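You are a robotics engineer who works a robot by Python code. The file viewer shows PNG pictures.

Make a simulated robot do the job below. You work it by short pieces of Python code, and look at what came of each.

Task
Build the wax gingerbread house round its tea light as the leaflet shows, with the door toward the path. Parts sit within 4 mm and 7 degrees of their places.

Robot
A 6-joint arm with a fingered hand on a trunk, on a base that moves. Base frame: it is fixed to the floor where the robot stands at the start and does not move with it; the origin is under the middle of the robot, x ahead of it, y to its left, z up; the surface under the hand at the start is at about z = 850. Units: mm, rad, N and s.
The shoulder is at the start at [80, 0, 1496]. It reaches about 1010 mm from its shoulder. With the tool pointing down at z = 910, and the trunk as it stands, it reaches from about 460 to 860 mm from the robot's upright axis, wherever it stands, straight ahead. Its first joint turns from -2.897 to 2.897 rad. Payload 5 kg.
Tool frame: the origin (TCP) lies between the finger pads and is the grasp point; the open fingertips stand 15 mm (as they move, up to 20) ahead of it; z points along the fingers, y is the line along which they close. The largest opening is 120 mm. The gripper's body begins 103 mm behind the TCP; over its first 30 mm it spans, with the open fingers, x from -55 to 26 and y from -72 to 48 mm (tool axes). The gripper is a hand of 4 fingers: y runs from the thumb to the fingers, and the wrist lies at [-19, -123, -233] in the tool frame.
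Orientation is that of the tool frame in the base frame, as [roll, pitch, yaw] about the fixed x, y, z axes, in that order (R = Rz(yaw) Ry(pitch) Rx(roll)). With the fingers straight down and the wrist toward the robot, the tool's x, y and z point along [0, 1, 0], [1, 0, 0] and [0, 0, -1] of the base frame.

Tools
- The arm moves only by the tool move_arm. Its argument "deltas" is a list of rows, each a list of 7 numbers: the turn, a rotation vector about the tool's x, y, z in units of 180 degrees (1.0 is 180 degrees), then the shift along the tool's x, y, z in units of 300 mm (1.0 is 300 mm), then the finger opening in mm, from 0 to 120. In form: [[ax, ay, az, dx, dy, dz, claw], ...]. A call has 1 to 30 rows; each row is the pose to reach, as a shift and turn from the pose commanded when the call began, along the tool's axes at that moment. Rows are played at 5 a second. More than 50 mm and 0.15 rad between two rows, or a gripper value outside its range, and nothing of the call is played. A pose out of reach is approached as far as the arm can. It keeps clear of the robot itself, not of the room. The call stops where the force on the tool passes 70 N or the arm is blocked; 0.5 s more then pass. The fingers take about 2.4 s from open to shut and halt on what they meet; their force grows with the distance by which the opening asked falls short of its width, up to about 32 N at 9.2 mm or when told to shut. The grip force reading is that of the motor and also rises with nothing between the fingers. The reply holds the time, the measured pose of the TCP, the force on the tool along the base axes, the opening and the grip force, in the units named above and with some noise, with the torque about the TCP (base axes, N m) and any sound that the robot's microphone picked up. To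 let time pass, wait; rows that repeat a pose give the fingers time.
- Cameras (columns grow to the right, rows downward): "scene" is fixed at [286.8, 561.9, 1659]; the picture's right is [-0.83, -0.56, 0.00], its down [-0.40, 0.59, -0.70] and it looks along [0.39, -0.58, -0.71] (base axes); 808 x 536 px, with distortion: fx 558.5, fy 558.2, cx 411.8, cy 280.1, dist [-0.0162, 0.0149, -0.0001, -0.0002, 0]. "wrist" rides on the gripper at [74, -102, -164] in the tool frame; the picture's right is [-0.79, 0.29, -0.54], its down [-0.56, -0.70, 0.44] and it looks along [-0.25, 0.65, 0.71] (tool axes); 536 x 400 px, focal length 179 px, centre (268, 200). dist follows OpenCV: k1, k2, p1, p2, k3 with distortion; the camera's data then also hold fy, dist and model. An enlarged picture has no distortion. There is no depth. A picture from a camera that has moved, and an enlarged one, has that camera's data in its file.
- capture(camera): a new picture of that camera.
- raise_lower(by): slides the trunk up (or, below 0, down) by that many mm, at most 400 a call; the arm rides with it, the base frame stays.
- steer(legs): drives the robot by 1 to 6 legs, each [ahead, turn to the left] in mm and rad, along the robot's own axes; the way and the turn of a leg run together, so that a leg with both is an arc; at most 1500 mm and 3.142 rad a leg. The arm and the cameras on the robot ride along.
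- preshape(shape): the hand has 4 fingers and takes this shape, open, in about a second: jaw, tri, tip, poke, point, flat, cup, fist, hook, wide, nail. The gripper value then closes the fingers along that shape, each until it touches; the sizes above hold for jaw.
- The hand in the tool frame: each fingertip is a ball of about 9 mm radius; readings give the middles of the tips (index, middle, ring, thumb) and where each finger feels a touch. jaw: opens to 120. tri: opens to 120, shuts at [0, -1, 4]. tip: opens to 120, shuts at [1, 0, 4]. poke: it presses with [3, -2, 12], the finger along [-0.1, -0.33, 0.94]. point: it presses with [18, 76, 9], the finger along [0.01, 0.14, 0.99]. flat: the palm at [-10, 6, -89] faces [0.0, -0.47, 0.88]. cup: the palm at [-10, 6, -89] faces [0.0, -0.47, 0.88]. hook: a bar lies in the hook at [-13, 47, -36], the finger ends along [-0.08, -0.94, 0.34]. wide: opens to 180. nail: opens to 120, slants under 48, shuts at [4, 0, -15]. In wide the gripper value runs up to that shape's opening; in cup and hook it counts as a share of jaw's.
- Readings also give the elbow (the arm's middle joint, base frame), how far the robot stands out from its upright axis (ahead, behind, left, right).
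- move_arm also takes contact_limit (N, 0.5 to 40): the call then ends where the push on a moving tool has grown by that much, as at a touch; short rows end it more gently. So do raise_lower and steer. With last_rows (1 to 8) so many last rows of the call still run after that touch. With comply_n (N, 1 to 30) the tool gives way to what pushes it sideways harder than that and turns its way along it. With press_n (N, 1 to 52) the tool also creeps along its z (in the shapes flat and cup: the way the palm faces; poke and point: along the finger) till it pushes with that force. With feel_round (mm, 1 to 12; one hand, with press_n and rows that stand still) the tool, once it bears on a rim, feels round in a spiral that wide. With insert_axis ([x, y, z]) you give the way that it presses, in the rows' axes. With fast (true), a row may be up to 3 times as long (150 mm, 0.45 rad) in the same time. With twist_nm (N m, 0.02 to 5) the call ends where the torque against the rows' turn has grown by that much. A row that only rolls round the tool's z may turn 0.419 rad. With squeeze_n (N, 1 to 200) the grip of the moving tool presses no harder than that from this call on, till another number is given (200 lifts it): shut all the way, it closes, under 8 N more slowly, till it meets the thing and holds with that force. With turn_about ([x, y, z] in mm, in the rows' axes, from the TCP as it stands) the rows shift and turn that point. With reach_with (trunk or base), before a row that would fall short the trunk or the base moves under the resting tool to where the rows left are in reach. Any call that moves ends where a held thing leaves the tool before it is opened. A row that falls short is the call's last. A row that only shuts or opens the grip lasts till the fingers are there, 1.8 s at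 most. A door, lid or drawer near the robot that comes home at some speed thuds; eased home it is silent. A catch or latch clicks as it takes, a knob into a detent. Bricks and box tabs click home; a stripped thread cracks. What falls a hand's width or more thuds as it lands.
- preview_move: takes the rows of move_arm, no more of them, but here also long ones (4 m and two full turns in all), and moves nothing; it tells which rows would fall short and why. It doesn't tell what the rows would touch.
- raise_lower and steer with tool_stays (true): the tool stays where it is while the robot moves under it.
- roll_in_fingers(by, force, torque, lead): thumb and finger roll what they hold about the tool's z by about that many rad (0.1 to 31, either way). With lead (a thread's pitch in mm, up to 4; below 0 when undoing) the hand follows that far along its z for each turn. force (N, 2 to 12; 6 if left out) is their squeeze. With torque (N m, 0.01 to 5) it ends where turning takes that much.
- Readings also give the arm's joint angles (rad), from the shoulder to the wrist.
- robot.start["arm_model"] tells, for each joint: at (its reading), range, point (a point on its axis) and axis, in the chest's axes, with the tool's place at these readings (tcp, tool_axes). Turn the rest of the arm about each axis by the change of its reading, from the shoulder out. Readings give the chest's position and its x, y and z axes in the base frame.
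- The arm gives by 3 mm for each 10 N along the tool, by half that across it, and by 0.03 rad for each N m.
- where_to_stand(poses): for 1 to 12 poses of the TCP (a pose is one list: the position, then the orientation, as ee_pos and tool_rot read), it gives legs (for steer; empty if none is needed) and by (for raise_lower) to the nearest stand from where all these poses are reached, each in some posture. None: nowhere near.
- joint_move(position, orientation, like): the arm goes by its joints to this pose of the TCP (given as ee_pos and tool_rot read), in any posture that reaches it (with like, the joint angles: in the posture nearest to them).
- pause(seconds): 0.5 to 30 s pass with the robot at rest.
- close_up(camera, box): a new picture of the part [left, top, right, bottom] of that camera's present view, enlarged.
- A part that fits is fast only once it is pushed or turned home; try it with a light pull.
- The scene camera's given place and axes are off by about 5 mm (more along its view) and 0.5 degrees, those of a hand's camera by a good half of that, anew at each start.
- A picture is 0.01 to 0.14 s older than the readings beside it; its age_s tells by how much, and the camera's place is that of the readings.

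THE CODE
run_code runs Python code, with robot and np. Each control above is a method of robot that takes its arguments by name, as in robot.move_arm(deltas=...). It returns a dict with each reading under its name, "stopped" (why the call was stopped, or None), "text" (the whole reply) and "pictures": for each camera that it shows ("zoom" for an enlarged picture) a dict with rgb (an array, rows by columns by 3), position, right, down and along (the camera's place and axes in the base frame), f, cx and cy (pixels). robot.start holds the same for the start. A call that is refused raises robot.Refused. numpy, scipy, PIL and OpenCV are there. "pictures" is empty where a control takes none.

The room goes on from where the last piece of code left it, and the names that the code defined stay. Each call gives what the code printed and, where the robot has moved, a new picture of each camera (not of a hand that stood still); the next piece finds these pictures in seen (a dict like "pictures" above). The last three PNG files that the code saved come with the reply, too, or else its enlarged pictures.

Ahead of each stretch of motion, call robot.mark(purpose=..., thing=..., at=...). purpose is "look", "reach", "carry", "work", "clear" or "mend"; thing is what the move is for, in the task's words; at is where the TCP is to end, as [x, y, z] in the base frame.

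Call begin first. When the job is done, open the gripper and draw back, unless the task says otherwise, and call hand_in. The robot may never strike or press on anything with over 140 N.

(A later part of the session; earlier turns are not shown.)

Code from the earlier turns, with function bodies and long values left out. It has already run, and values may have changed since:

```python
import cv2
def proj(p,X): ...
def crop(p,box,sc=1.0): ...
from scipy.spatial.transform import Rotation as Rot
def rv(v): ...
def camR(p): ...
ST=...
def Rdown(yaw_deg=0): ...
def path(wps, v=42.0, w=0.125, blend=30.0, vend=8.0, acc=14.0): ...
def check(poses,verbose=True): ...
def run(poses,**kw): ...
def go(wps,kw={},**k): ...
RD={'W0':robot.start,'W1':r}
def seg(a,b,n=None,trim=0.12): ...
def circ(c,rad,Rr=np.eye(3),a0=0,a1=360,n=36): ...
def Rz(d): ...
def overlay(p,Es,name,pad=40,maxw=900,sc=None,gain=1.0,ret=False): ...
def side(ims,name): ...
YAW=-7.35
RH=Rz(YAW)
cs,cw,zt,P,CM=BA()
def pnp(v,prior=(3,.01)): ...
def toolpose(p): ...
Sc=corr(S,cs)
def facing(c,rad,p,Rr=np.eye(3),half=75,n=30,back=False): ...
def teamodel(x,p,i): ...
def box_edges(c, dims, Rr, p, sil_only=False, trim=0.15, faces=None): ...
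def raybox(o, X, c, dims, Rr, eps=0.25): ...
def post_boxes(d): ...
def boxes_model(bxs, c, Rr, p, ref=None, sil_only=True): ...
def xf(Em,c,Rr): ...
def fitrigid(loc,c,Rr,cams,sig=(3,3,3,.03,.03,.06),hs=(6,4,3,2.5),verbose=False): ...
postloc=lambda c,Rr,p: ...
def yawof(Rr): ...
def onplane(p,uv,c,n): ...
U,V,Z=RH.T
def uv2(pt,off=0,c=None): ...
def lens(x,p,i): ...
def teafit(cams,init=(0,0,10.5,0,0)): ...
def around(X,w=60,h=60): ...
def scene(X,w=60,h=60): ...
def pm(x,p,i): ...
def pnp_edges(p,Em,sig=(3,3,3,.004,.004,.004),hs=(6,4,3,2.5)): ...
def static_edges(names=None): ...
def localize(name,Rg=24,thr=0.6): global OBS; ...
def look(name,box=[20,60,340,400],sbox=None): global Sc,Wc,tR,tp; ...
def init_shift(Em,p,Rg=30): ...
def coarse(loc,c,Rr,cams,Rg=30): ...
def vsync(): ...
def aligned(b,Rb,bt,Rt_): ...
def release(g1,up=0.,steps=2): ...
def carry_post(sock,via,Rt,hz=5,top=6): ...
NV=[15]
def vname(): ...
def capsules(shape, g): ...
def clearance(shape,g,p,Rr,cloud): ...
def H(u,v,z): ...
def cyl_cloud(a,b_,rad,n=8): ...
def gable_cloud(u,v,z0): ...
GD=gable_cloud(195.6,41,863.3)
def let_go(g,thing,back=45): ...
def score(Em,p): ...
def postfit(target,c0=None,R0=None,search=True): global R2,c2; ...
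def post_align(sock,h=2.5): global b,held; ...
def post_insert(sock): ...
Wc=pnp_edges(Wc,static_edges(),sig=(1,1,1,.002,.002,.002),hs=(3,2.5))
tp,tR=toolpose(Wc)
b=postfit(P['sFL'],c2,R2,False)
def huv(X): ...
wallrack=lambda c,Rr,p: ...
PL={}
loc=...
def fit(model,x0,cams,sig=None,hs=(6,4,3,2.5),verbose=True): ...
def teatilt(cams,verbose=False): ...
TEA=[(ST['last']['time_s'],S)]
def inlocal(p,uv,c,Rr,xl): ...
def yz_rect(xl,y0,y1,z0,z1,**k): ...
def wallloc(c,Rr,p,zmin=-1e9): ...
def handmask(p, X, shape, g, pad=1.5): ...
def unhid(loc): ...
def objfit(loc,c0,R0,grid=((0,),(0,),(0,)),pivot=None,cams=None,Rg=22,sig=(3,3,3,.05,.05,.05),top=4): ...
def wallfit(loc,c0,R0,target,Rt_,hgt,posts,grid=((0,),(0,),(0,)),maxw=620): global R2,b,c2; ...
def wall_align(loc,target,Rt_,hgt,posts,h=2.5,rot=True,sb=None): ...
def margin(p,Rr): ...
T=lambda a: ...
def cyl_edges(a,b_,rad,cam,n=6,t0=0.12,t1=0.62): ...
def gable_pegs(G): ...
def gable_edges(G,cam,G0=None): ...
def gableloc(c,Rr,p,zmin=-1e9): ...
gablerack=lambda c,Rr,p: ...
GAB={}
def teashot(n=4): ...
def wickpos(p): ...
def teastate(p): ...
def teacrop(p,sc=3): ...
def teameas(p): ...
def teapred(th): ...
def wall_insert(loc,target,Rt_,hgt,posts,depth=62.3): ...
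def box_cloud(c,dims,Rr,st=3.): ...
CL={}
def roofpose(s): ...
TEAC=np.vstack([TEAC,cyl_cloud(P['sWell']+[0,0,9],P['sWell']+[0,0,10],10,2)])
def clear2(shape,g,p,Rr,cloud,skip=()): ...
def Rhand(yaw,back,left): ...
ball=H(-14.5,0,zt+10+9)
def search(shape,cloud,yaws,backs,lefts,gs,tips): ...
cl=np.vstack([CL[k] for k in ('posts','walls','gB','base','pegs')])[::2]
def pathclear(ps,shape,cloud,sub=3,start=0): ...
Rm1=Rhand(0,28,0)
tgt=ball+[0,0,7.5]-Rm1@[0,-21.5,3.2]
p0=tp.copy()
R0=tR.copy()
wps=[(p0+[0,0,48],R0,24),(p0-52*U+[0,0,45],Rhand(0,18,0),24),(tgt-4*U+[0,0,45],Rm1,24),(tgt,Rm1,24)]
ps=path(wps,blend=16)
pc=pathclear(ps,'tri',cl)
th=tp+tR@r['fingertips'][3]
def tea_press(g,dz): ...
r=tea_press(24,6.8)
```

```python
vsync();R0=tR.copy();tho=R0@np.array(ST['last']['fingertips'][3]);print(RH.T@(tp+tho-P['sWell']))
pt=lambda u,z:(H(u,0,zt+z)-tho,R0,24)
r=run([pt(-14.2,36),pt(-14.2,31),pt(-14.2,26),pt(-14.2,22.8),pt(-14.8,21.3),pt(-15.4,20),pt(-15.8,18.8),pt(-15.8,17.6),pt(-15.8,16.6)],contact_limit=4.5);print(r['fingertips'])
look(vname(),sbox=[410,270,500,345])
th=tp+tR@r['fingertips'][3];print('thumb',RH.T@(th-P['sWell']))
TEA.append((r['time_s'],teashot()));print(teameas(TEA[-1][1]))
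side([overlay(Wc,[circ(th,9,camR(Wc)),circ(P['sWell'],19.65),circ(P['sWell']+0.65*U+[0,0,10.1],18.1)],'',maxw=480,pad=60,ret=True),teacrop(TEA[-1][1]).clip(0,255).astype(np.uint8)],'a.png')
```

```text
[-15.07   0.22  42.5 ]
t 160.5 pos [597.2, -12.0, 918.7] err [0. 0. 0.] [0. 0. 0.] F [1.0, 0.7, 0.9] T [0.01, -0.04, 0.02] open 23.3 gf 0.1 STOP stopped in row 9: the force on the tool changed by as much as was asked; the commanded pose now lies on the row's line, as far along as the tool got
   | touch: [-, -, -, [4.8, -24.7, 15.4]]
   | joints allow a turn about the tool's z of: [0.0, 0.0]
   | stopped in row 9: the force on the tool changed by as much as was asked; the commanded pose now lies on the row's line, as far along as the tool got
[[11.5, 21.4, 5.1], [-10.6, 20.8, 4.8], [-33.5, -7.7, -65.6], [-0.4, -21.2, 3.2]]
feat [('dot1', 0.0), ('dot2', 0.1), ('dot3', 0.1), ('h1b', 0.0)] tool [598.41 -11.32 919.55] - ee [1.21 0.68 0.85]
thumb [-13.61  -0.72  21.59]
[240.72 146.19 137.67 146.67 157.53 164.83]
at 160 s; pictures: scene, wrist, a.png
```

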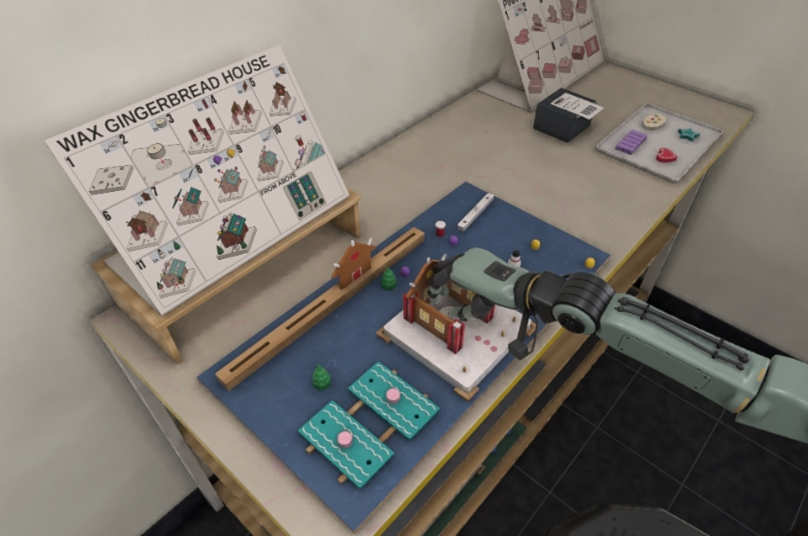

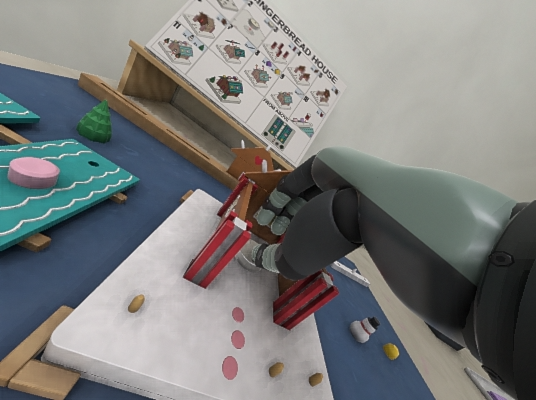

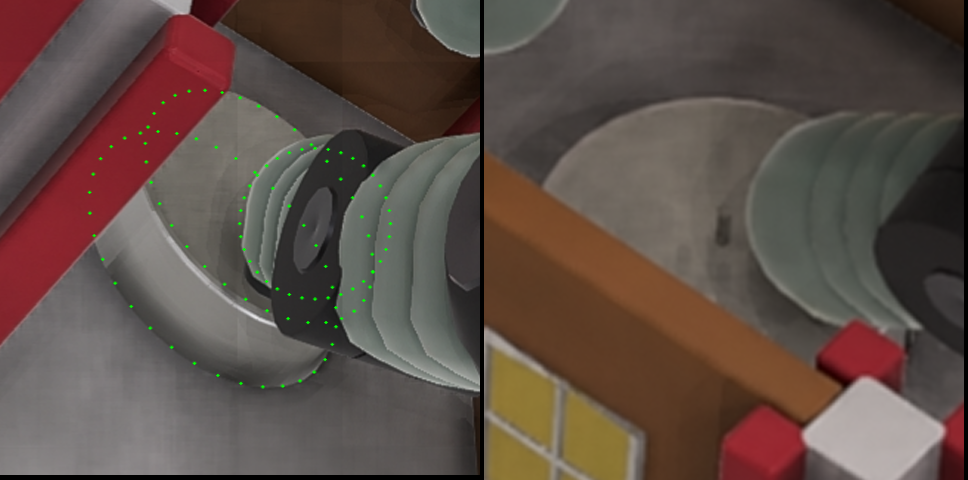

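```python
St=TEA[-1][1];St8=dict(St);St8['rgb']=St['rgb'].clip(0,255).astype(np.uint8)
def ta(c,p,i):
    a0,a1=[(85,165),(-55,25)][i];return np.vstack([circ(c,19,RH,a0,a1,40)])
for nm,rad in (('outer',19.0),('wax',18.1)):
    x=fit(lambda x,p,i:circ(P['sWell']+x[0]*U+x[1]*V+[0,0,x[2]],rad,RH,*[(95,170),(-55,35)][i],40),[0.4,0,10.1],[Wc,St8],[.5,.5,.2],hs=(3,2))
c=P['sWell']+0.65*U+[0,0,10.1]
i1=overlay(Wc,[circ(P['sWell'],19.65,n=60),circ(c,19,n=60),circ(c-[0,0,10.1],19,n=60)],'',maxw=750,pad=10,ret=True,gain=1.5)
i2=overlay(St8,[circ(c,19,n=60),seg(c,c+[0,0,4.5],n=3,trim=0)],'',maxw=650,pad=10,ret=True,gain=1.6);side([i1,i2],'a.png')
```

```text
fit [-0.02  0.21 10.28] sd [0.13 0.19 0.15] inl 0.79
fit [ 0.85 -0.08 10.19] sd [0.14 0.21 0.18] inl 0.56
at 160 s; pictures: a.png
```

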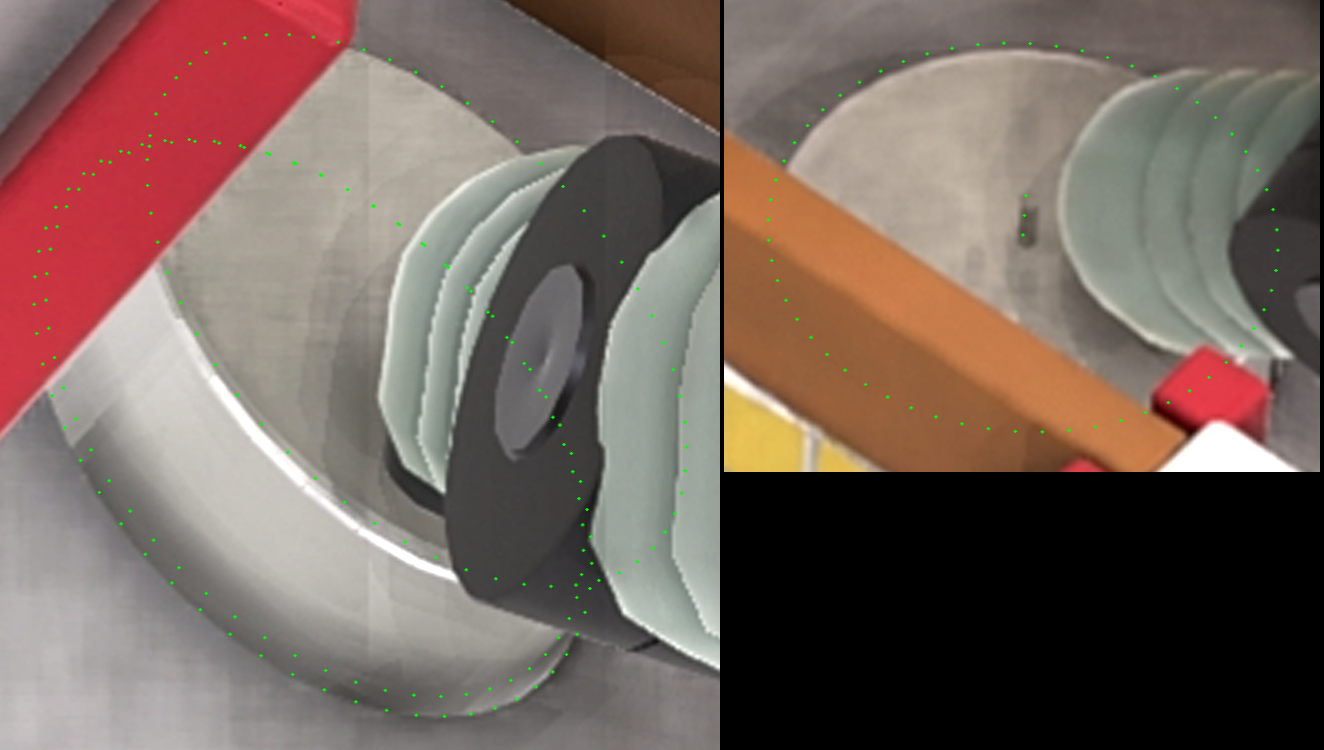

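```python
vsync();p0=tp.copy();R0=tR.copy()
r=run([(p0+d,R0,24) for d in ([0,0,-0.8],1.0*U+[0,0,-0.9],2*U+[0,0,-0.9])])
TEA.append((r['time_s'],teashot()));print(teameas(TEA[-1][1]))
look(vname());th=tp+tR@r['fingertips'][3];print('thumb',RH.T@(th-P['sWell']))
side([teacrop(p_).clip(0,255).astype(np.uint8) for t,p_ in TEA[-2:]],'a.png')
```

```text
t 161.5 pos [598.0, -12.3, 920.3] err [-2.4 -0.7  1.7] [-0.13  0.07  0.04] F [-0.5, 0.2, 5.3] T [0.04, 0.07, 0.01] open 24.5 gf 0.0 
   | touch: [-, -, -, [4.6, -27.3, 15.0]]
   | joints allow a turn about the tool's z of: [0.0, 0.0]
[237.33 147.53 138.72 147.89 132.35 115.39]
feat [('dot1', 0.1), ('dot2', 0.0), ('dot3', 0.1), ('h1b', 0.0)] tool [600.32 -11.46 920.51] - ee [2.32 0.84 0.21]
thumb [-12.27  -0.32  21.93]
at 161 s; pictures: scene, wrist, a.png
```

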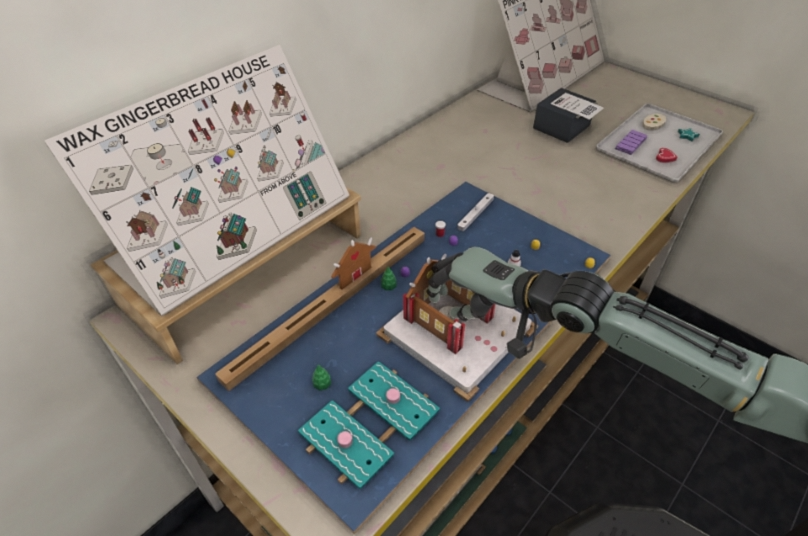

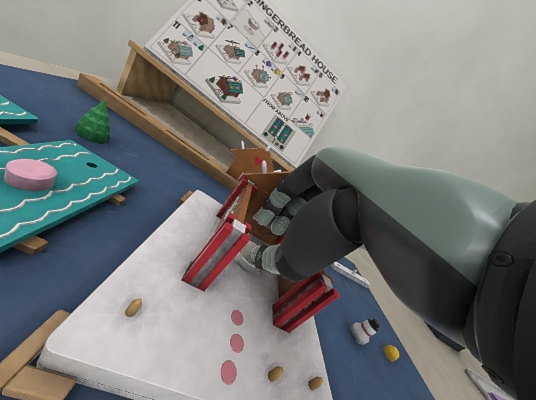

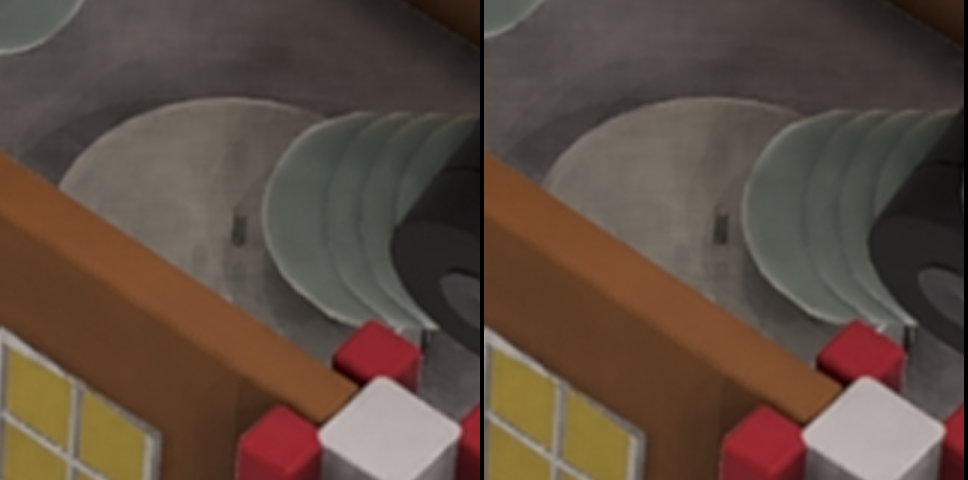

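```python
p0=ST['p'].copy();R0=ST['R'].copy()
r=run([(p0+d,R0,24) for d in (1.0*U,1.0*U,-0.2*U+[0,0,0.6],-0.6*U+[0,0,1.5],-0.6*U+[0,0,2.8],-0.6*U+[0,0,6],-1.5*U+[0,0,15],-3*U+[0,0,32])]);T_LEVEL=r['time_s']-1.0
TEA.append((r['time_s'],teashot()));print(teameas(TEA[-1][1]))
look(vname())
side([teacrop(p_).clip(0,255).astype(np.uint8) for t,p_ in TEA[-2:]],'a.png')
```

```text
t 163.5 pos [595.9, -11.0, 949.7] err [-1.5  0.2 -0.9] [-0.13  0.07  0.04] F [0.1, 1.0, 1.2] T [0.04, 0.07, 0.0] open 24.5 gf 0.0 
   | joints allow a turn about the tool's z of: [2.443, 0.0]
[224.43 147.81 137.99 145.57 168.82 188.13]
feat [('dot1', 0.1), ('dot2', 0.1), ('dot3', 0.1), ('h1b', 0.0), ('rh1', 0.1)] tool [597.75 -10.99 949.85] - ee [1.85 0.01 0.15]
at 163 s; pictures: scene, wrist, a.png
```

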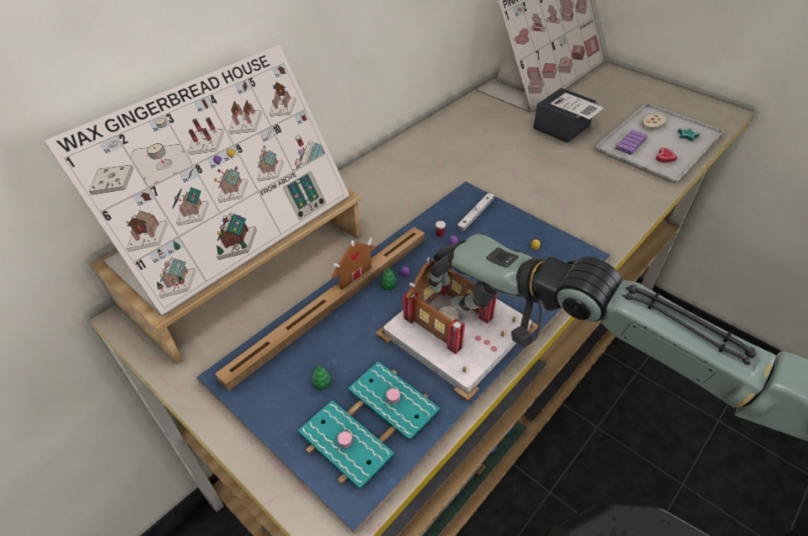

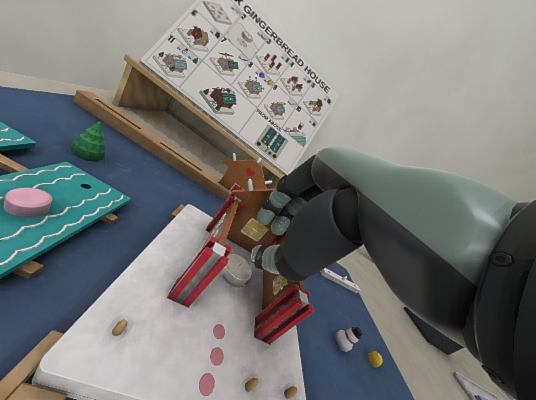

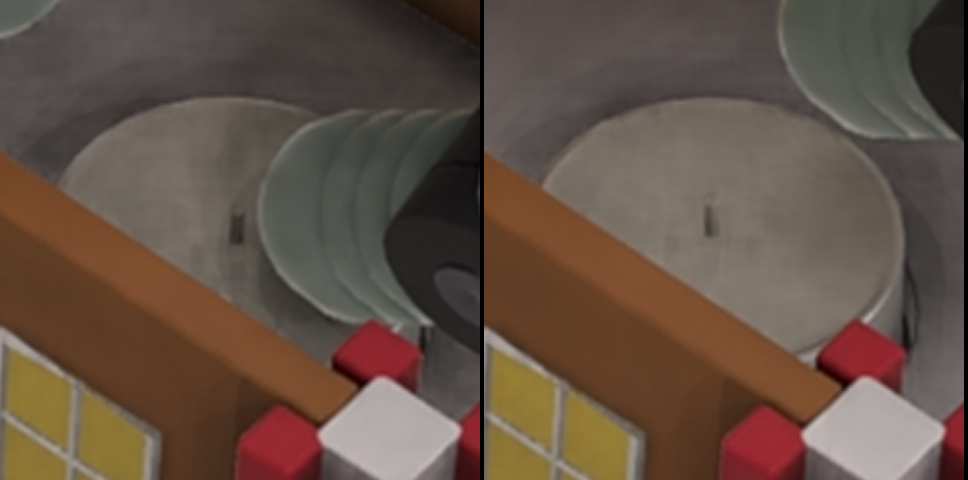

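```python
def teamod(c,Rr,p,r1=18.1,r2=18.6,n=40):
    return np.vstack([facing(c,r1,p,Rr,70,n),facing(c,r2,p,Rr,80,n,back=True)])
def to8(p): q=dict(p);q['rgb']=np.clip(p['rgb'],0,255).astype(np.uint8);return q
for v,c in (('M0',[558.3,-173.5,879.0]),('W1',[558.3,-173.5,879.0]),('W2',[558.3,-173.5,879.0]),('W9',P['sWell']+[0.8,0,10.1])):
    c=np.array(c);x=fit(lambda x,p,i:teamod(c+[x[0],x[1],0],np.eye(3),p,x[2],x[3]),[0,0,18.1,18.4],[CM[v]],[.7,.7,.3,.5],hs=(4,2.5))
def blocked(p,X):
    hid=np.zeros(len(X),bool)
    for s in PL: hid|=raybox(p['position'],X,P['s'+s]+[0,0,31],[21.5,21.5,64],RH)
    return hid
ims=[]
for v in ('W7','W9','W15','W19','W20','W21','W30','W31','W38','W39','W42','W45'):
    if v not in CM: continue
    p=CM[v];c=P['sWell']+[1.2,0,10.0];out=[]
    for r1,r2 in ((18.1,18.2),):
        x=fit(lambda x,p,i:circ(c+RH@x[:3],x[5],rv(x[3]*U+x[4]*V),n=90),[0,0,0,0,0.05,18.2],[p],[1,1,.15,.1,.1,.4],hs=(5,3,2),verbose=False)
        out.append((x[:2]+[1.2,0],np.degrees(x[3:5]),round(x[5],2)))
    print(v,RD[v]['time_s'],out)
    if v in ('W9','W21','W31','W45'): ims.append(overlay(p,[circ(c+RH@x[:3],x[5],rv(x[3]*U+x[4]*V),n=40),circ(P['sWell'],19.65)],'',maxw=400,pad=10,ret=True,gain=1.2))
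side(ims,'a.png');print(NV)
```

```text
fit [-0.2   0.19 18.83 19.07] sd [0.12 0.2  0.17 0.16] inl 1.00
fit [ 0.25 -0.07 18.89 19.35] sd [0.15 0.06 0.12 0.12] inl 0.97
fit [-0.31  0.65 18.18 18.67] sd [0.18 0.08 0.13 0.15] inl 0.47
fit [-0.2  -0.07 18.21 18.4 ] sd [0.1  0.12 0.12 0.11] inl 0.76
W7 20.1 [(array([ 1.24, -0.39]), array([3.47, 7.04]), np.float64(18.68))]
W9 24.1 [(array([ 1.11, -0.22]), array([-0.12,  1.13]), np.float64(18.17))]
W15 63.3 [(array([ 1.35, -0.04]), array([0.12, 2.29]), np.float64(18.11))]
W19 76.8 [(array([1.14, 0.13]), array([-0.24,  1.48]), np.float64(18.13))]
W20 77.8 [(array([1.47, 0.19]), array([-2.38,  0.51]), np.float64(18.33))]
W21 80.5 [(array([1.21, 0.15]), array([-0.38,  1.65]), np.float64(18.13))]
W30 109.9 [(array([1.29, 0.17]), array([-6.31,  0.94]), np.float64(18.7))]
W31 110.8 [(array([1.36, 0.18]), array([-6.3 ,  0.88]), np.float64(18.68))]
W38 146.6 [(array([1.71, 0.47]), array([-1.92,  8.87]), np.float64(18.53))]
W39 147.2 [(array([1.68, 0.46]), array([-2.2 ,  9.04]), np.float64(18.53))]
W42 158.2 [(array([ 1.44, -0.15]), array([0.32, 6.42]), np.float64(18.59))]
W45 163.5 [(array([ 1.33, -0.3 ]), array([0.51, 4.06]), np.float64(18.56))]
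[45]
at 163 s; pictures: a.png
```

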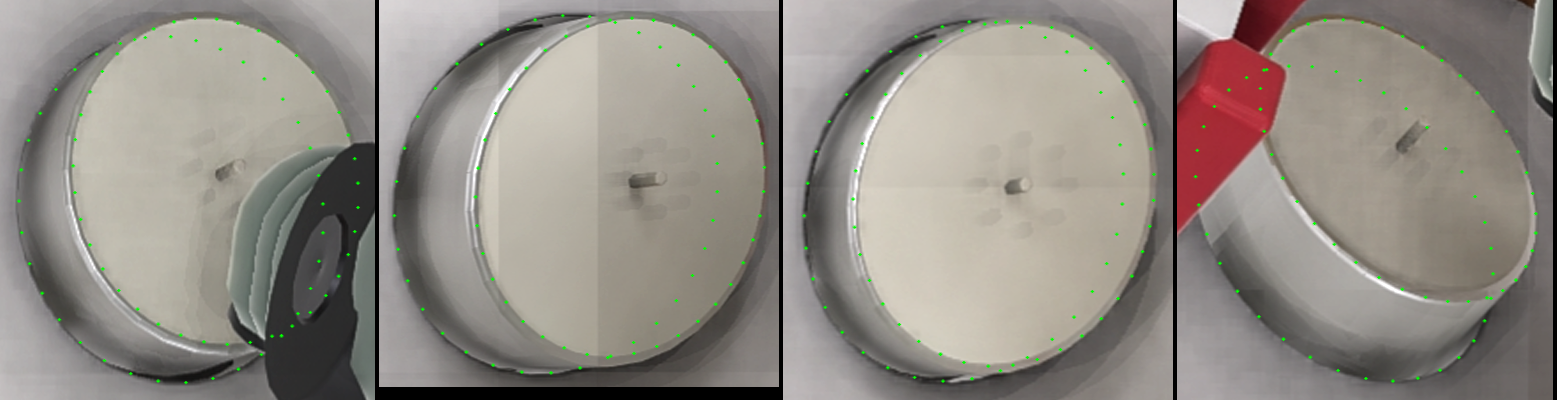

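```python
def chroma(p,c,half=130):
    u=proj(p,c)[0];q=crop(dict(p,rgb=p['rgb'].astype(np.float32)),[u[0]-half,u[1]-half,u[0]+half,u[1]+half],1);im=q['rgb']
    sm=cv2.GaussianBlur(im,(0,0),0.8);y=(sm[...,1]-sm[...,2])/(sm[...,1]+10)
    ref=np.median(y[half-25:half+25,half-25:half+25]);t=np.clip((y/ref-0.35)/0.4,0,1)*(sm[...,0]<sm[...,1]*1.25)*(sm[...,0]>sm[...,1]*0.97)
    q['orig']=np.clip(im,0,255).astype(np.uint8);q['rgb']=np.repeat((t*200+30).astype(np.uint8)[...,None],3,2);return q
def waxfit(ps,c=None,rad=18.15,fixr=True):
    c=P['sWell']+[1.2,0,10.0] if c is None else np.array(c);qs=[chroma(p,c) for p in ps]
    x=fit(lambda x,p,i:circ(c+RH@x[:3],x[5],rv(x[3]*U+x[4]*V),n=120),[0,0,0,0,0.03,rad],qs,[1,1,.15,.1,.1,.02 if fixr else .4],hs=(5,3,2),verbose=False)
    return x,qs,circ(c+RH@x[:3],x[5],rv(x[3]*U+x[4]*V),n=40)
ims=[]
for nm,p_,c in [(v,CM[v],[558.3,-173.5,879.0]) for v in ('M0','W1','W2')]+[(v,CM[v],None) for v in ('W7','W9','W15','W19','W21','W31','W39','W42','W45')]+[('S%.0f'%t,p_,None) for t,p_ in TEA]:
    x,qs,Em=waxfit([p_],c,fixr=False);print(nm,RD[nm]['time_s'] if nm in RD else '',x[:2]+([1.2,0] if c is None else 0),np.degrees(x[3:5]),round(x[5],2))
    if nm in ('W21','W45','S103','S164'): ims.append(overlay(qs[0],[Em],'',maxw=380,pad=10,ret=True))
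side(ims,'a.png')
```

```text
M0  [ 0.25 -0.33] [0.51 0.59] 18.6
W1 4.0 [ 1.01 -0.11] [0.76 1.84] 18.79
W2 5.5 [ 0.89 -0.03] [-0.7   1.02] 18.68
W7 20.1 [1.33 0.1 ] [1.75 5.46] 18.98
W9 24.1 [ 1.33 -0.27] [0.44 1.31] 18.82
W15 63.3 [ 1.44 -0.09] [0.66 3.23] 18.88
W19 76.8 [1.78 0.06] [-0.75  4.71] 18.93
W21 80.5 [1.85 0.02] [-0.6   4.47] 18.94
W31 110.8 [ 2.08 -0.07] [-0.55  6.38] 18.88
W39 147.2 [ 1.94 -0.42] [0.99 8.32] 18.92
W42 158.2 [1.84 0.31] [1.07 5.63] 18.63
W45 163.5 [1.74 0.14] [1.61 3.58] 18.74
S103  [ 1.51 -0.04] [0.35 4.98] 19.08
S142  [ 1.59 -0.62] [2.17 3.93] 18.57
S147  [ 1.52 -0.74] [1.81 4.7 ] 18.81
S158  [ 1.78 -0.75] [2.04 5.86] 18.72
S160  [ 1.71 -0.64] [-2.63  2.94] 17.79
S162  [ 1.93 -0.36] [-1.87  4.34] 18.22
S164  [ 1.78 -0.74] [2.87 3.51] 18.74
at 163 s; pictures: a.png
```

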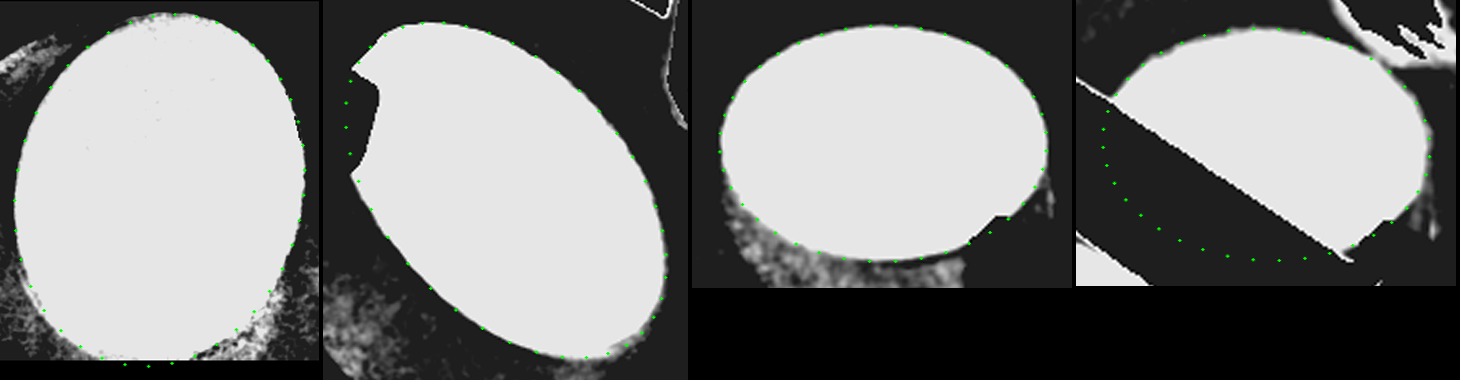

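```python
c,Rr=GAB['D'];Rr=RH;Rp=Rdown(YAW);gw=c+[0,0,98]+0.8*U
vsync();p0=tp.copy();R0=tR.copy()
wps=[(p0-12*U+[0,0,50],R0,24),(H(0,10,1045),Rhand(0,10,0),26),(gw+[0,0,72],Rp,26),(gw,Rp,26)]
ps=path(wps,blend=22);check(ps);pc=pathclear(ps,'tri',np.vstack([cl,GD]));print(pc);assert min(pc)>3
robot.mark(purpose='reach',thing='door gable',at=gw.tolist())
r=run(ps);print(r['fingertips'])
look(vname(),[20,30,340,400],[370,225,530,385])
c2,R2=fitrigid(unhid(gablerack),coarse(unhid(gablerack),c,Rr,[Wc],18),Rr,[Wc],sig=(2,2,1,.005,.005,.005),verbose=True);print(tR.T@(c2-tp),c2-c)
for s in PL:
    a=fitrigid(loc,P['s'+s]+[0,0,62.3],RH,[Sc],sig=(1,1,.1,.02,.02,.03));print(s,RH.T@(a[0]-P['s'+s]),np.degrees(Rot.from_matrix(RH.T@a[1]).as_rotvec()))
    if s[0]=='F': PL[s]=a
side([overlay(Wc,[xf(gablerack(c2,R2,Wc),c2,R2)],'b.png',maxw=500,pad=30,ret=True),overlay(Sc,[xf(loc(*PL[s],Sc),*PL[s]) for s in PL],'a.png',maxw=600,pad=70,ret=True)],'a.png')
```

```text
rows 13 ikerr 0.00 maxdq 0.25 margin 0.43 [-0.    0.56  0.    1.18 -0.09 -1.1   0.14]
[14.6, 19.6, 25.0, 28.2, 31.7, 30.4, 28.6, 42.3, 39.5, 27.2, 8.4, 7.9, 7.9]
t 166.5 pos [794.9, 3.4, 960.9] err [-0.8 -1.4 -0.4] [-0.19 -0.12 -0.37] F [0.5, 0.3, -0.7] T [0.0, -0.01, -0.01] open 26.0 gf 0.0 
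   | joints allow a turn about the tool's z of: [1.222, -1.222]
[[12.0, 21.9, 5.2], [-12.3, 22.4, 5.5], [-33.5, -7.7, -65.6], [-0.6, -23.1, 2.7]]
feat [] tool [795.22   5.05 962.88] - ee [0.32 1.65 1.98]
fit [-0.43  0.3   0.79  0.    0.    0.  ] sd [0.45 0.22 0.46 0.   0.   0.  ] inl 0.78
[-0.26 -1.17 98.78] [-0.72 -0.01  0.78]
BL [-0.48  0.4  62.29] [-0.43 -0.34  0.08]
BR [-0.23  0.47 62.29] [-0.23 -0.04  0.2 ]
FL [-0.34  0.17 62.3 ] [ 0.02 -0.02  0.87]
FR [-0.02  0.07 62.3 ] [-0.07 -0.08  0.42]
at 166 s; pictures: scene, wrist, a.png
```

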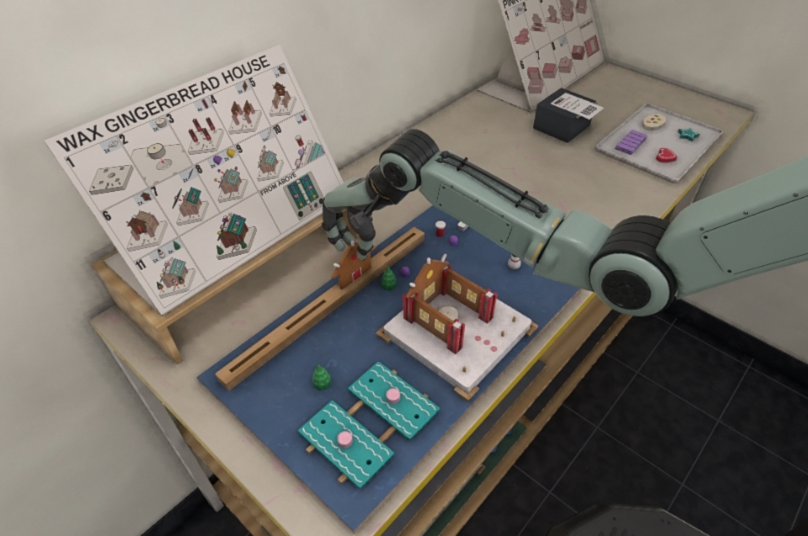

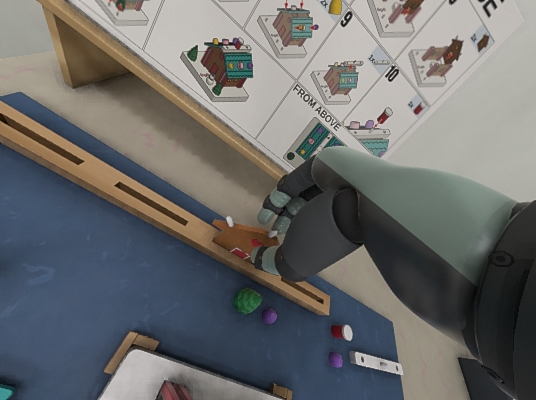

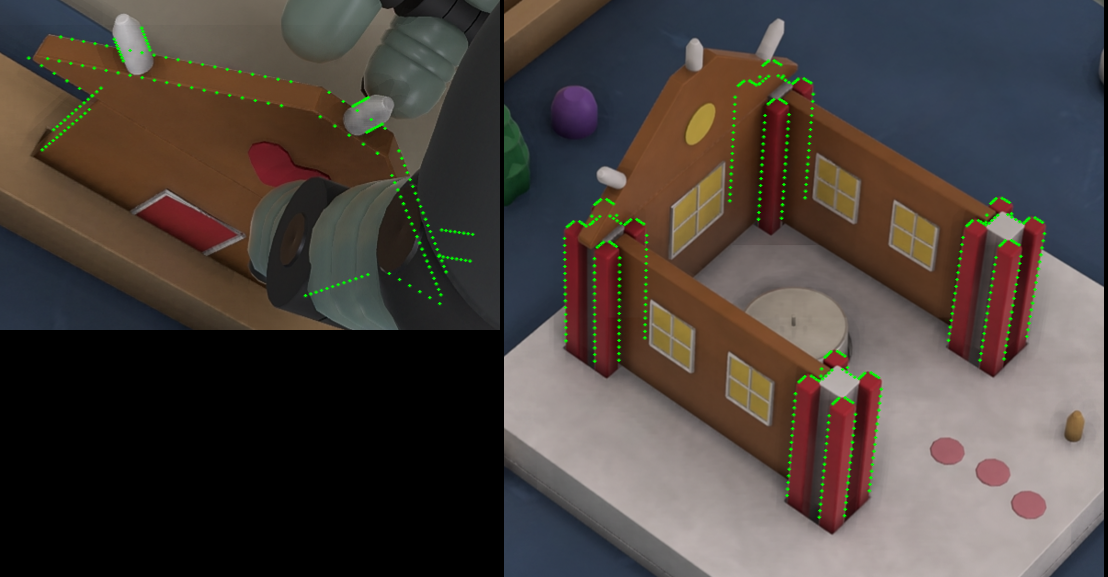

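```python
vsync();Rp=tR.copy();gw=tp.copy()
r=run([(gw,Rp,0)],squeeze_n=10);print(r['fingertips'])
hc,hR=np.array([-0.4,-3.5,98.3]),Rp.T@RH
SF=(PL['FR'][0]+PL['FL'][0])/2
if r['opening']<10 and r['grasp_force']>2:
    Rpl=rv(np.radians(-2)*V)@Rdown(YAW)
    hov=SF+[0,0,6]-Rpl@hc
    robot.mark(purpose='carry',thing='door gable',at=(hov-[0,0,68]).tolist())
    wps=[(gw+[0,0,55],Rp,0),(H(135,25,1122),Rp,0),(H(-45,0,1122),Rpl,0),(hov,Rpl,0)]
    ps=path(wps,blend=25);print([huv(p_+R_@hc).round(0).tolist() for p_,R_,g in ps])
    r=go(wps,blend=25);print(r['fingertips'])
    look(vname(),sbox=around(SF+[0,0,45],140,160))
    wallfit(gableloc,tp+tR@hc,tR@hR,SF,RH,0,('FR','FL'),((-2,0,2),(-6,-3,0,3,6),(-3,0,3)))
```

```text
t 168.0 pos [795.2, 3.3, 960.8] err [-0.  -1.8 -2.1] [-0.19 -0.14 -0.09] F [-0.1, 0.1, 0.4] T [0.06, 0.04, 0.0] open 1.7 gf 10.1 
   | mean force: [-0.12, -0.06, 0.05]
   | touch: [[10.5, 0.6, 5.5], [-12.2, 0.7, 3.6], -, [0.1, -4.9, 2.7]]
   | joints allow a turn about the tool's z of: [1.222, -1.222]
[[12.4, 7.0, 6.0], [-11.6, 8.7, 4.1], [-33.1, -8.7, -68.3], [0.4, -13.3, 2.5]]
[[193.0, 41.0, 880.0], [192.0, 40.0, 908.0], [178.0, 37.0, 945.0], [157.0, 31.0, 980.0], [135.0, 26.0, 1014.0], [100.0, 20.0, 1024.0], [59.0, 14.0, 1024.0], [18.0, 9.0, 1024.0], [-22.0, 3.0, 1024.0], [-45.0, -0.0, 1008.0], [-48.0, -0.0, 981.0], [-50.0, 0.0, 962.0], [-50.0, 0.0, 953.0]]
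t 171.1 pos [543.0, -5.7, 1048.0] err [-2.1 -2.1 -3.8] [0.07 0.07 0.03] F [0.2, 0.3, 0.4] T [0.01, 0.02, 0.03] open 1.1 gf 10.2 
   | touch: [[12.4, 0.1, 4.8], [-11.7, 2.5, 4.5], -, [1.8, -4.5, 4.2]]
   | joints allow a turn about the tool's z of: [1.047, -1.396]
[[12.1, 7.5, 5.0], [-11.6, 8.7, 4.1], [-33.3, -5.6, -77.7], [0.4, -13.3, 2.5]]
feat [('dot1', 0.1), ('dot2', 0.0), ('dot3', 0.1), ('h1b', 0.1), ('h1f', 0.1), ('h2b', 0.0)] tool [ 544.68   -4.44 1049.37] - ee [1.68 1.26 1.37]
fit [ 0.  0. -0.  0.  0.  0.] sd [0.07 0.09 0.15 0.   0.   0.  ] inl 0.81
in tool [-0.61 -5.68 98.09] bottom-target (u,v,z) [-2.62 -0.94  3.69] rot err deg (u,v,z) [-0.22  0.62  3.9 ]
at 171 s; pictures: scene, wrist, a.png
```

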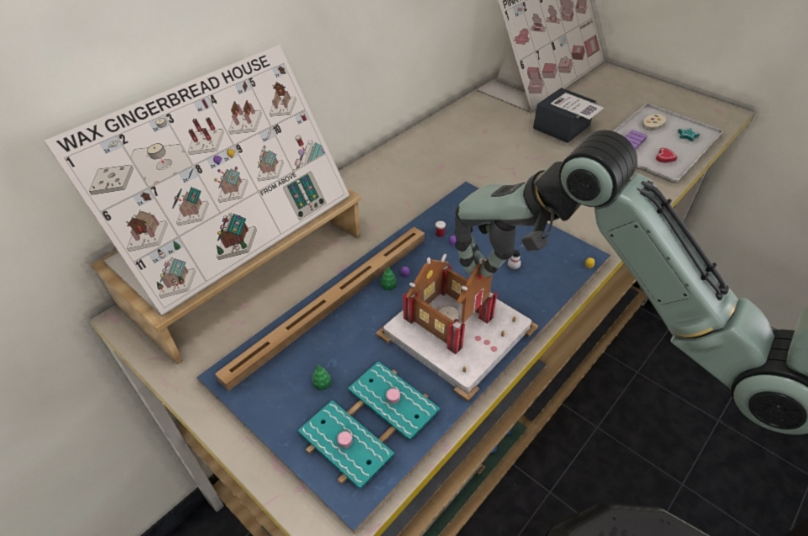

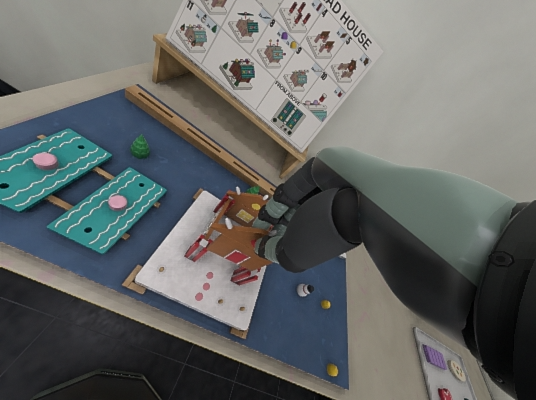

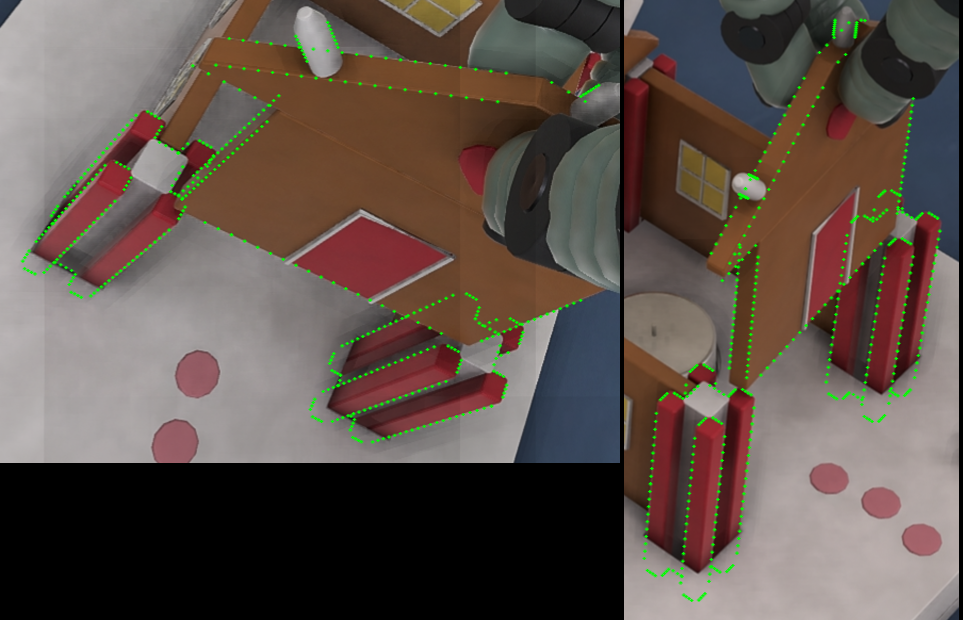

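```python
wall_align(gableloc,SF,RH,0,('FR','FL'),h=2.8,rot=True,sb=around(SF+[0,0,45],140,160))
e=RH.T@(b-SF)
if np.abs(e[:2]).max()<1.4 and np.degrees(Rot.from_matrix(R2@RH.T).magnitude())<1.0: wall_insert(gableloc,SF,RH,0,('FR','FL'))
```

```text
t 171.9 pos [544.9, -6.3, 1049.2] err [-1.4 -2.1  0.7] [-0.3   0.15  0.18] F [-0.5, -0.1, -0.6] T [0.0, -0.01, 0.0] open 1.0 gf 10.2 
   | touch: [[11.9, -0.4, 5.3], [-11.2, 1.8, 3.8], -, [0.5, -5.5, 4.3]]
   | joints allow a turn about the tool's z of: [1.047, -1.396]
feat [('dot1', 0.1), ('dot2', 0.0), ('dot3', 0.1), ('h1b', 0.1), ('h1f', 0.1), ('h2b', 0.1)] tool [ 546.57   -4.69 1049.33] - ee [1.67 1.61 0.13]
fit [-0. -0.  0. -0. -0. -0.] sd [0.07 0.1  0.16 0.   0.   0.  ] inl 0.82
in tool [-0.6  -5.77 98.19] bottom-target (u,v,z) [ 0.35 -0.89  3.53] rot err deg (u,v,z) [-0.25  0.09 -0.01]
t 176.2 pos [545.6, -5.0, 983.1] err [0. 0. 0.] [0. 0. 0.] F [0.1, 0.4, -0.4] T [0.02, 0.01, 0.01] open 1.0 gf 9.8 STOP stopped in row 19: the force on the tool changed by as much as was asked; the commanded pose now lies on the row's line, as far along as the tool got
   | touch: [[10.6, 1.0, 5.1], [-12.6, 2.0, 4.3], -, [0.5, -4.8, 4.2]]
   | joints allow a turn about the tool's z of: [1.222, -1.745]
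   | stopped in row 19: the force on the tool changed by as much as was asked; the commanded pose now lies on the row's line, as far along as the tool got
feat [('dot1', 0.1), ('dot2', 0.0), ('dot3', 0.2), ('h1b', 0.2), ('h1f', 0.1), ('h2b', 0.0)] tool [546.8   -4.2  983.81] - ee [1.2  0.8  0.71]
went down 65.52232285539606 from 3.525119301168729
fit [ 0.2   0.24 -0.35  0.   -0.    0.  ] sd [0.09 0.11 0.2  0.   0.   0.  ] inl 0.62
in tool [-2.45 -6.38 97.5 ] bottom-target (u,v,z) [  0.19  -1.51 -61.36] rot err deg (u,v,z) [-1.05  0.13 -1.6 ]
at 176 s; pictures: scene, wrist, a.png
```

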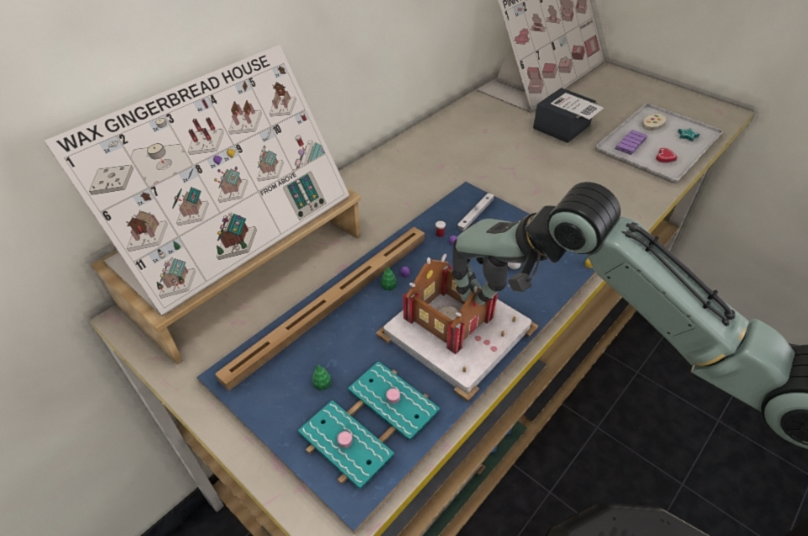

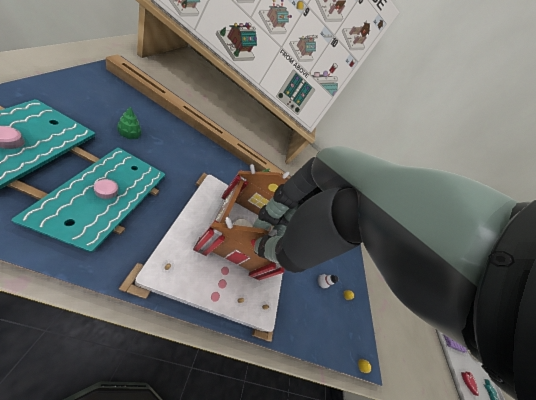

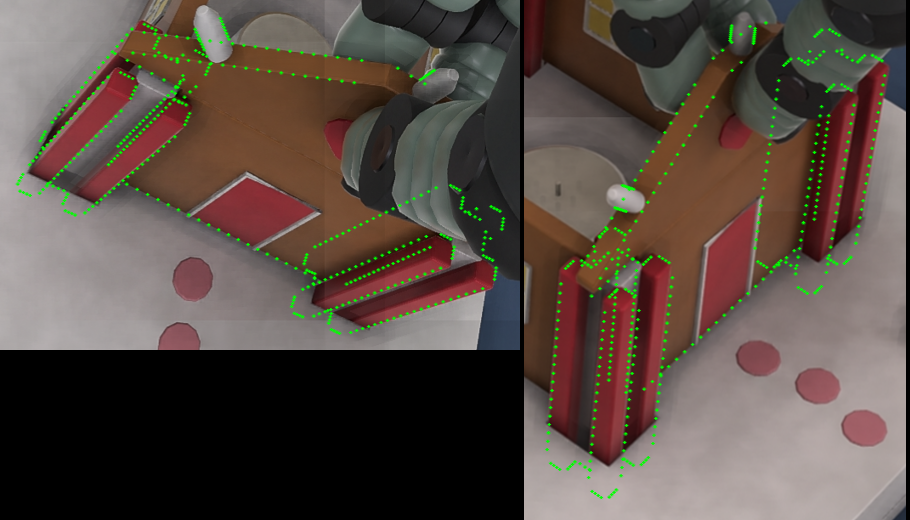

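```python
RP=dict(l=136.,w=72.,t=5.,kr=11.,kh=14.,hr=3.96,hx=50.15)
def roof_edges(G,cam,knob=True):
    # origin: centre of top face; x along the length
    out=[circ([s*G['hx'],0,0],G['hr'],n=20) for s in (1,-1)];p=dict(position=cam)
    l,w,t=G['l']/2,G['w']/2,G['t']
    for a,b_,nrm in (((l,-w),(l,w),(1,0)),((-l,-w),(-l,w),(-1,0)),((-l,w),(l,w),(0,1)),((-l,-w),(l,-w),(0,-1))):
        vis=(cam[:2]-np.array(a))@nrm>0;z=-t if vis else 0
        out.append(seg(np.r_[a,z],np.r_[b_,z],n=16 if nrm[0] else 28,trim=0.06))
    if knob: out+=[facing(np.array([0,0,G['kh']]),G['kr']-0.3,p,half=70,n=12,back=True),facing(np.zeros(3),G['kr'],p,half=70,n=12)]
    return np.vstack(out)
roofloc=lambda c,Rr,p:roof_edges(RP,Rr.T@(p['position']-c))
ROOF={};keys=['l','w','t','kr','kh','hx']
for k,vs in (('1',['M0','W1','W4','W15','W19','W23','W29']),('2',['M0','W4','W15','W23','W19','W29'])):
    cams=[CM[v] for v in vs];c=(P['h%sb'%k]+P['h%sf'%k])/2;camls=[RH.T@(p['position']-c) for p in cams]
    def rm(x,p,i): return xf(roof_edges({**RP,**dict(zip(keys,x[6:]))},camls[i]),c+x[:3],rv(x[3:6])@RH)
    x=fit(rm,np.r_[np.zeros(6),[RP[q] for q in keys]],cams,[1,1,1,.01,.01,.01,3,3,1,1,2,.5],hs=(10,6,4,3,2.5));ROOF[k]=(c+x[:3],rv(x[3:6])@RH);print(k,huv(ROOF[k][0]),np.degrees(RH.T@x[3:6]),x[6:])
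side([overlay(cams[i],[rm(x,cams[i],i)],'',maxw=480,pad=15,ret=True) for i in (0,3)],'a.png')
# profiles of the round parts from the first scene view
def profile(p,c,zs,rmax=22):
    s=np.cross([0,0,1.],p['position']-c);s/=np.linalg.norm(s);g=np.arange(-rmax,rmax,0.125);zz=np.arange(zs[1],zs[0],-0.125)
    X=c+g[None,:,None]*s+zz[:,None,None]*np.array([0,0,1.]);u=proj(p,X.reshape(-1,3)).reshape(len(zz),len(g),2).astype(np.float32)
    im=cv2.remap(p['rgb'],u[...,0],u[...,1],cv2.INTER_CUBIC);im=np.clip(im*1.4,0,255).astype(np.uint8)
    for z in range(0,int(zs[1]),10): y=int((zs[1]-z)*8);cv2.line(im,(0,y),(14,y),(255,255,0),1);cv2.putText(im,str(z),(16,y+4),0,0.4,(255,255,0),1)
    for x_ in range(-20,21,5): X_=int((x_+rmax)*8);cv2.line(im,(X_,0),(X_,8 if x_ else 16),(255,255,0),1)
    return im
ZM=863.3
side([profile(CM[v],np.r_[c[:2],ZM],(-16,56)) for v,c in (('W42',P['tree2']),('W1',P['tree2']),('W42',[575,-222]),('M0',P['y1']),('M0',P['chim']))],'b.png')
```

```text
fit [  0.02  -0.03   0.02  -0.    -0.     0.   136.24  71.94   5.68  10.88  11.99  50.15] sd [0.02 0.02 0.04 0.   0.   0.   0.07 0.06 0.08 0.04 0.11 0.04] inl 0.90
1 [-35.57 184.31 875.9 ] [-0.04 -0.04  0.04] [136.24  71.94   5.68  10.88  11.99  50.15]
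fit [  0.03  -0.01   0.01  -0.    -0.     0.   136.25  72.03   5.63  10.86  12.14  50.14] sd [0.03 0.03 0.05 0.   0.   0.   0.09 0.08 0.1  0.06 0.17 0.05] inl 0.69
2 [-33.15 288.67 875.73] [-0.06 -0.04  0.01] [136.25  72.03   5.63  10.86  12.14  50.14]
at 176 s; pictures: a.png, b.png
```

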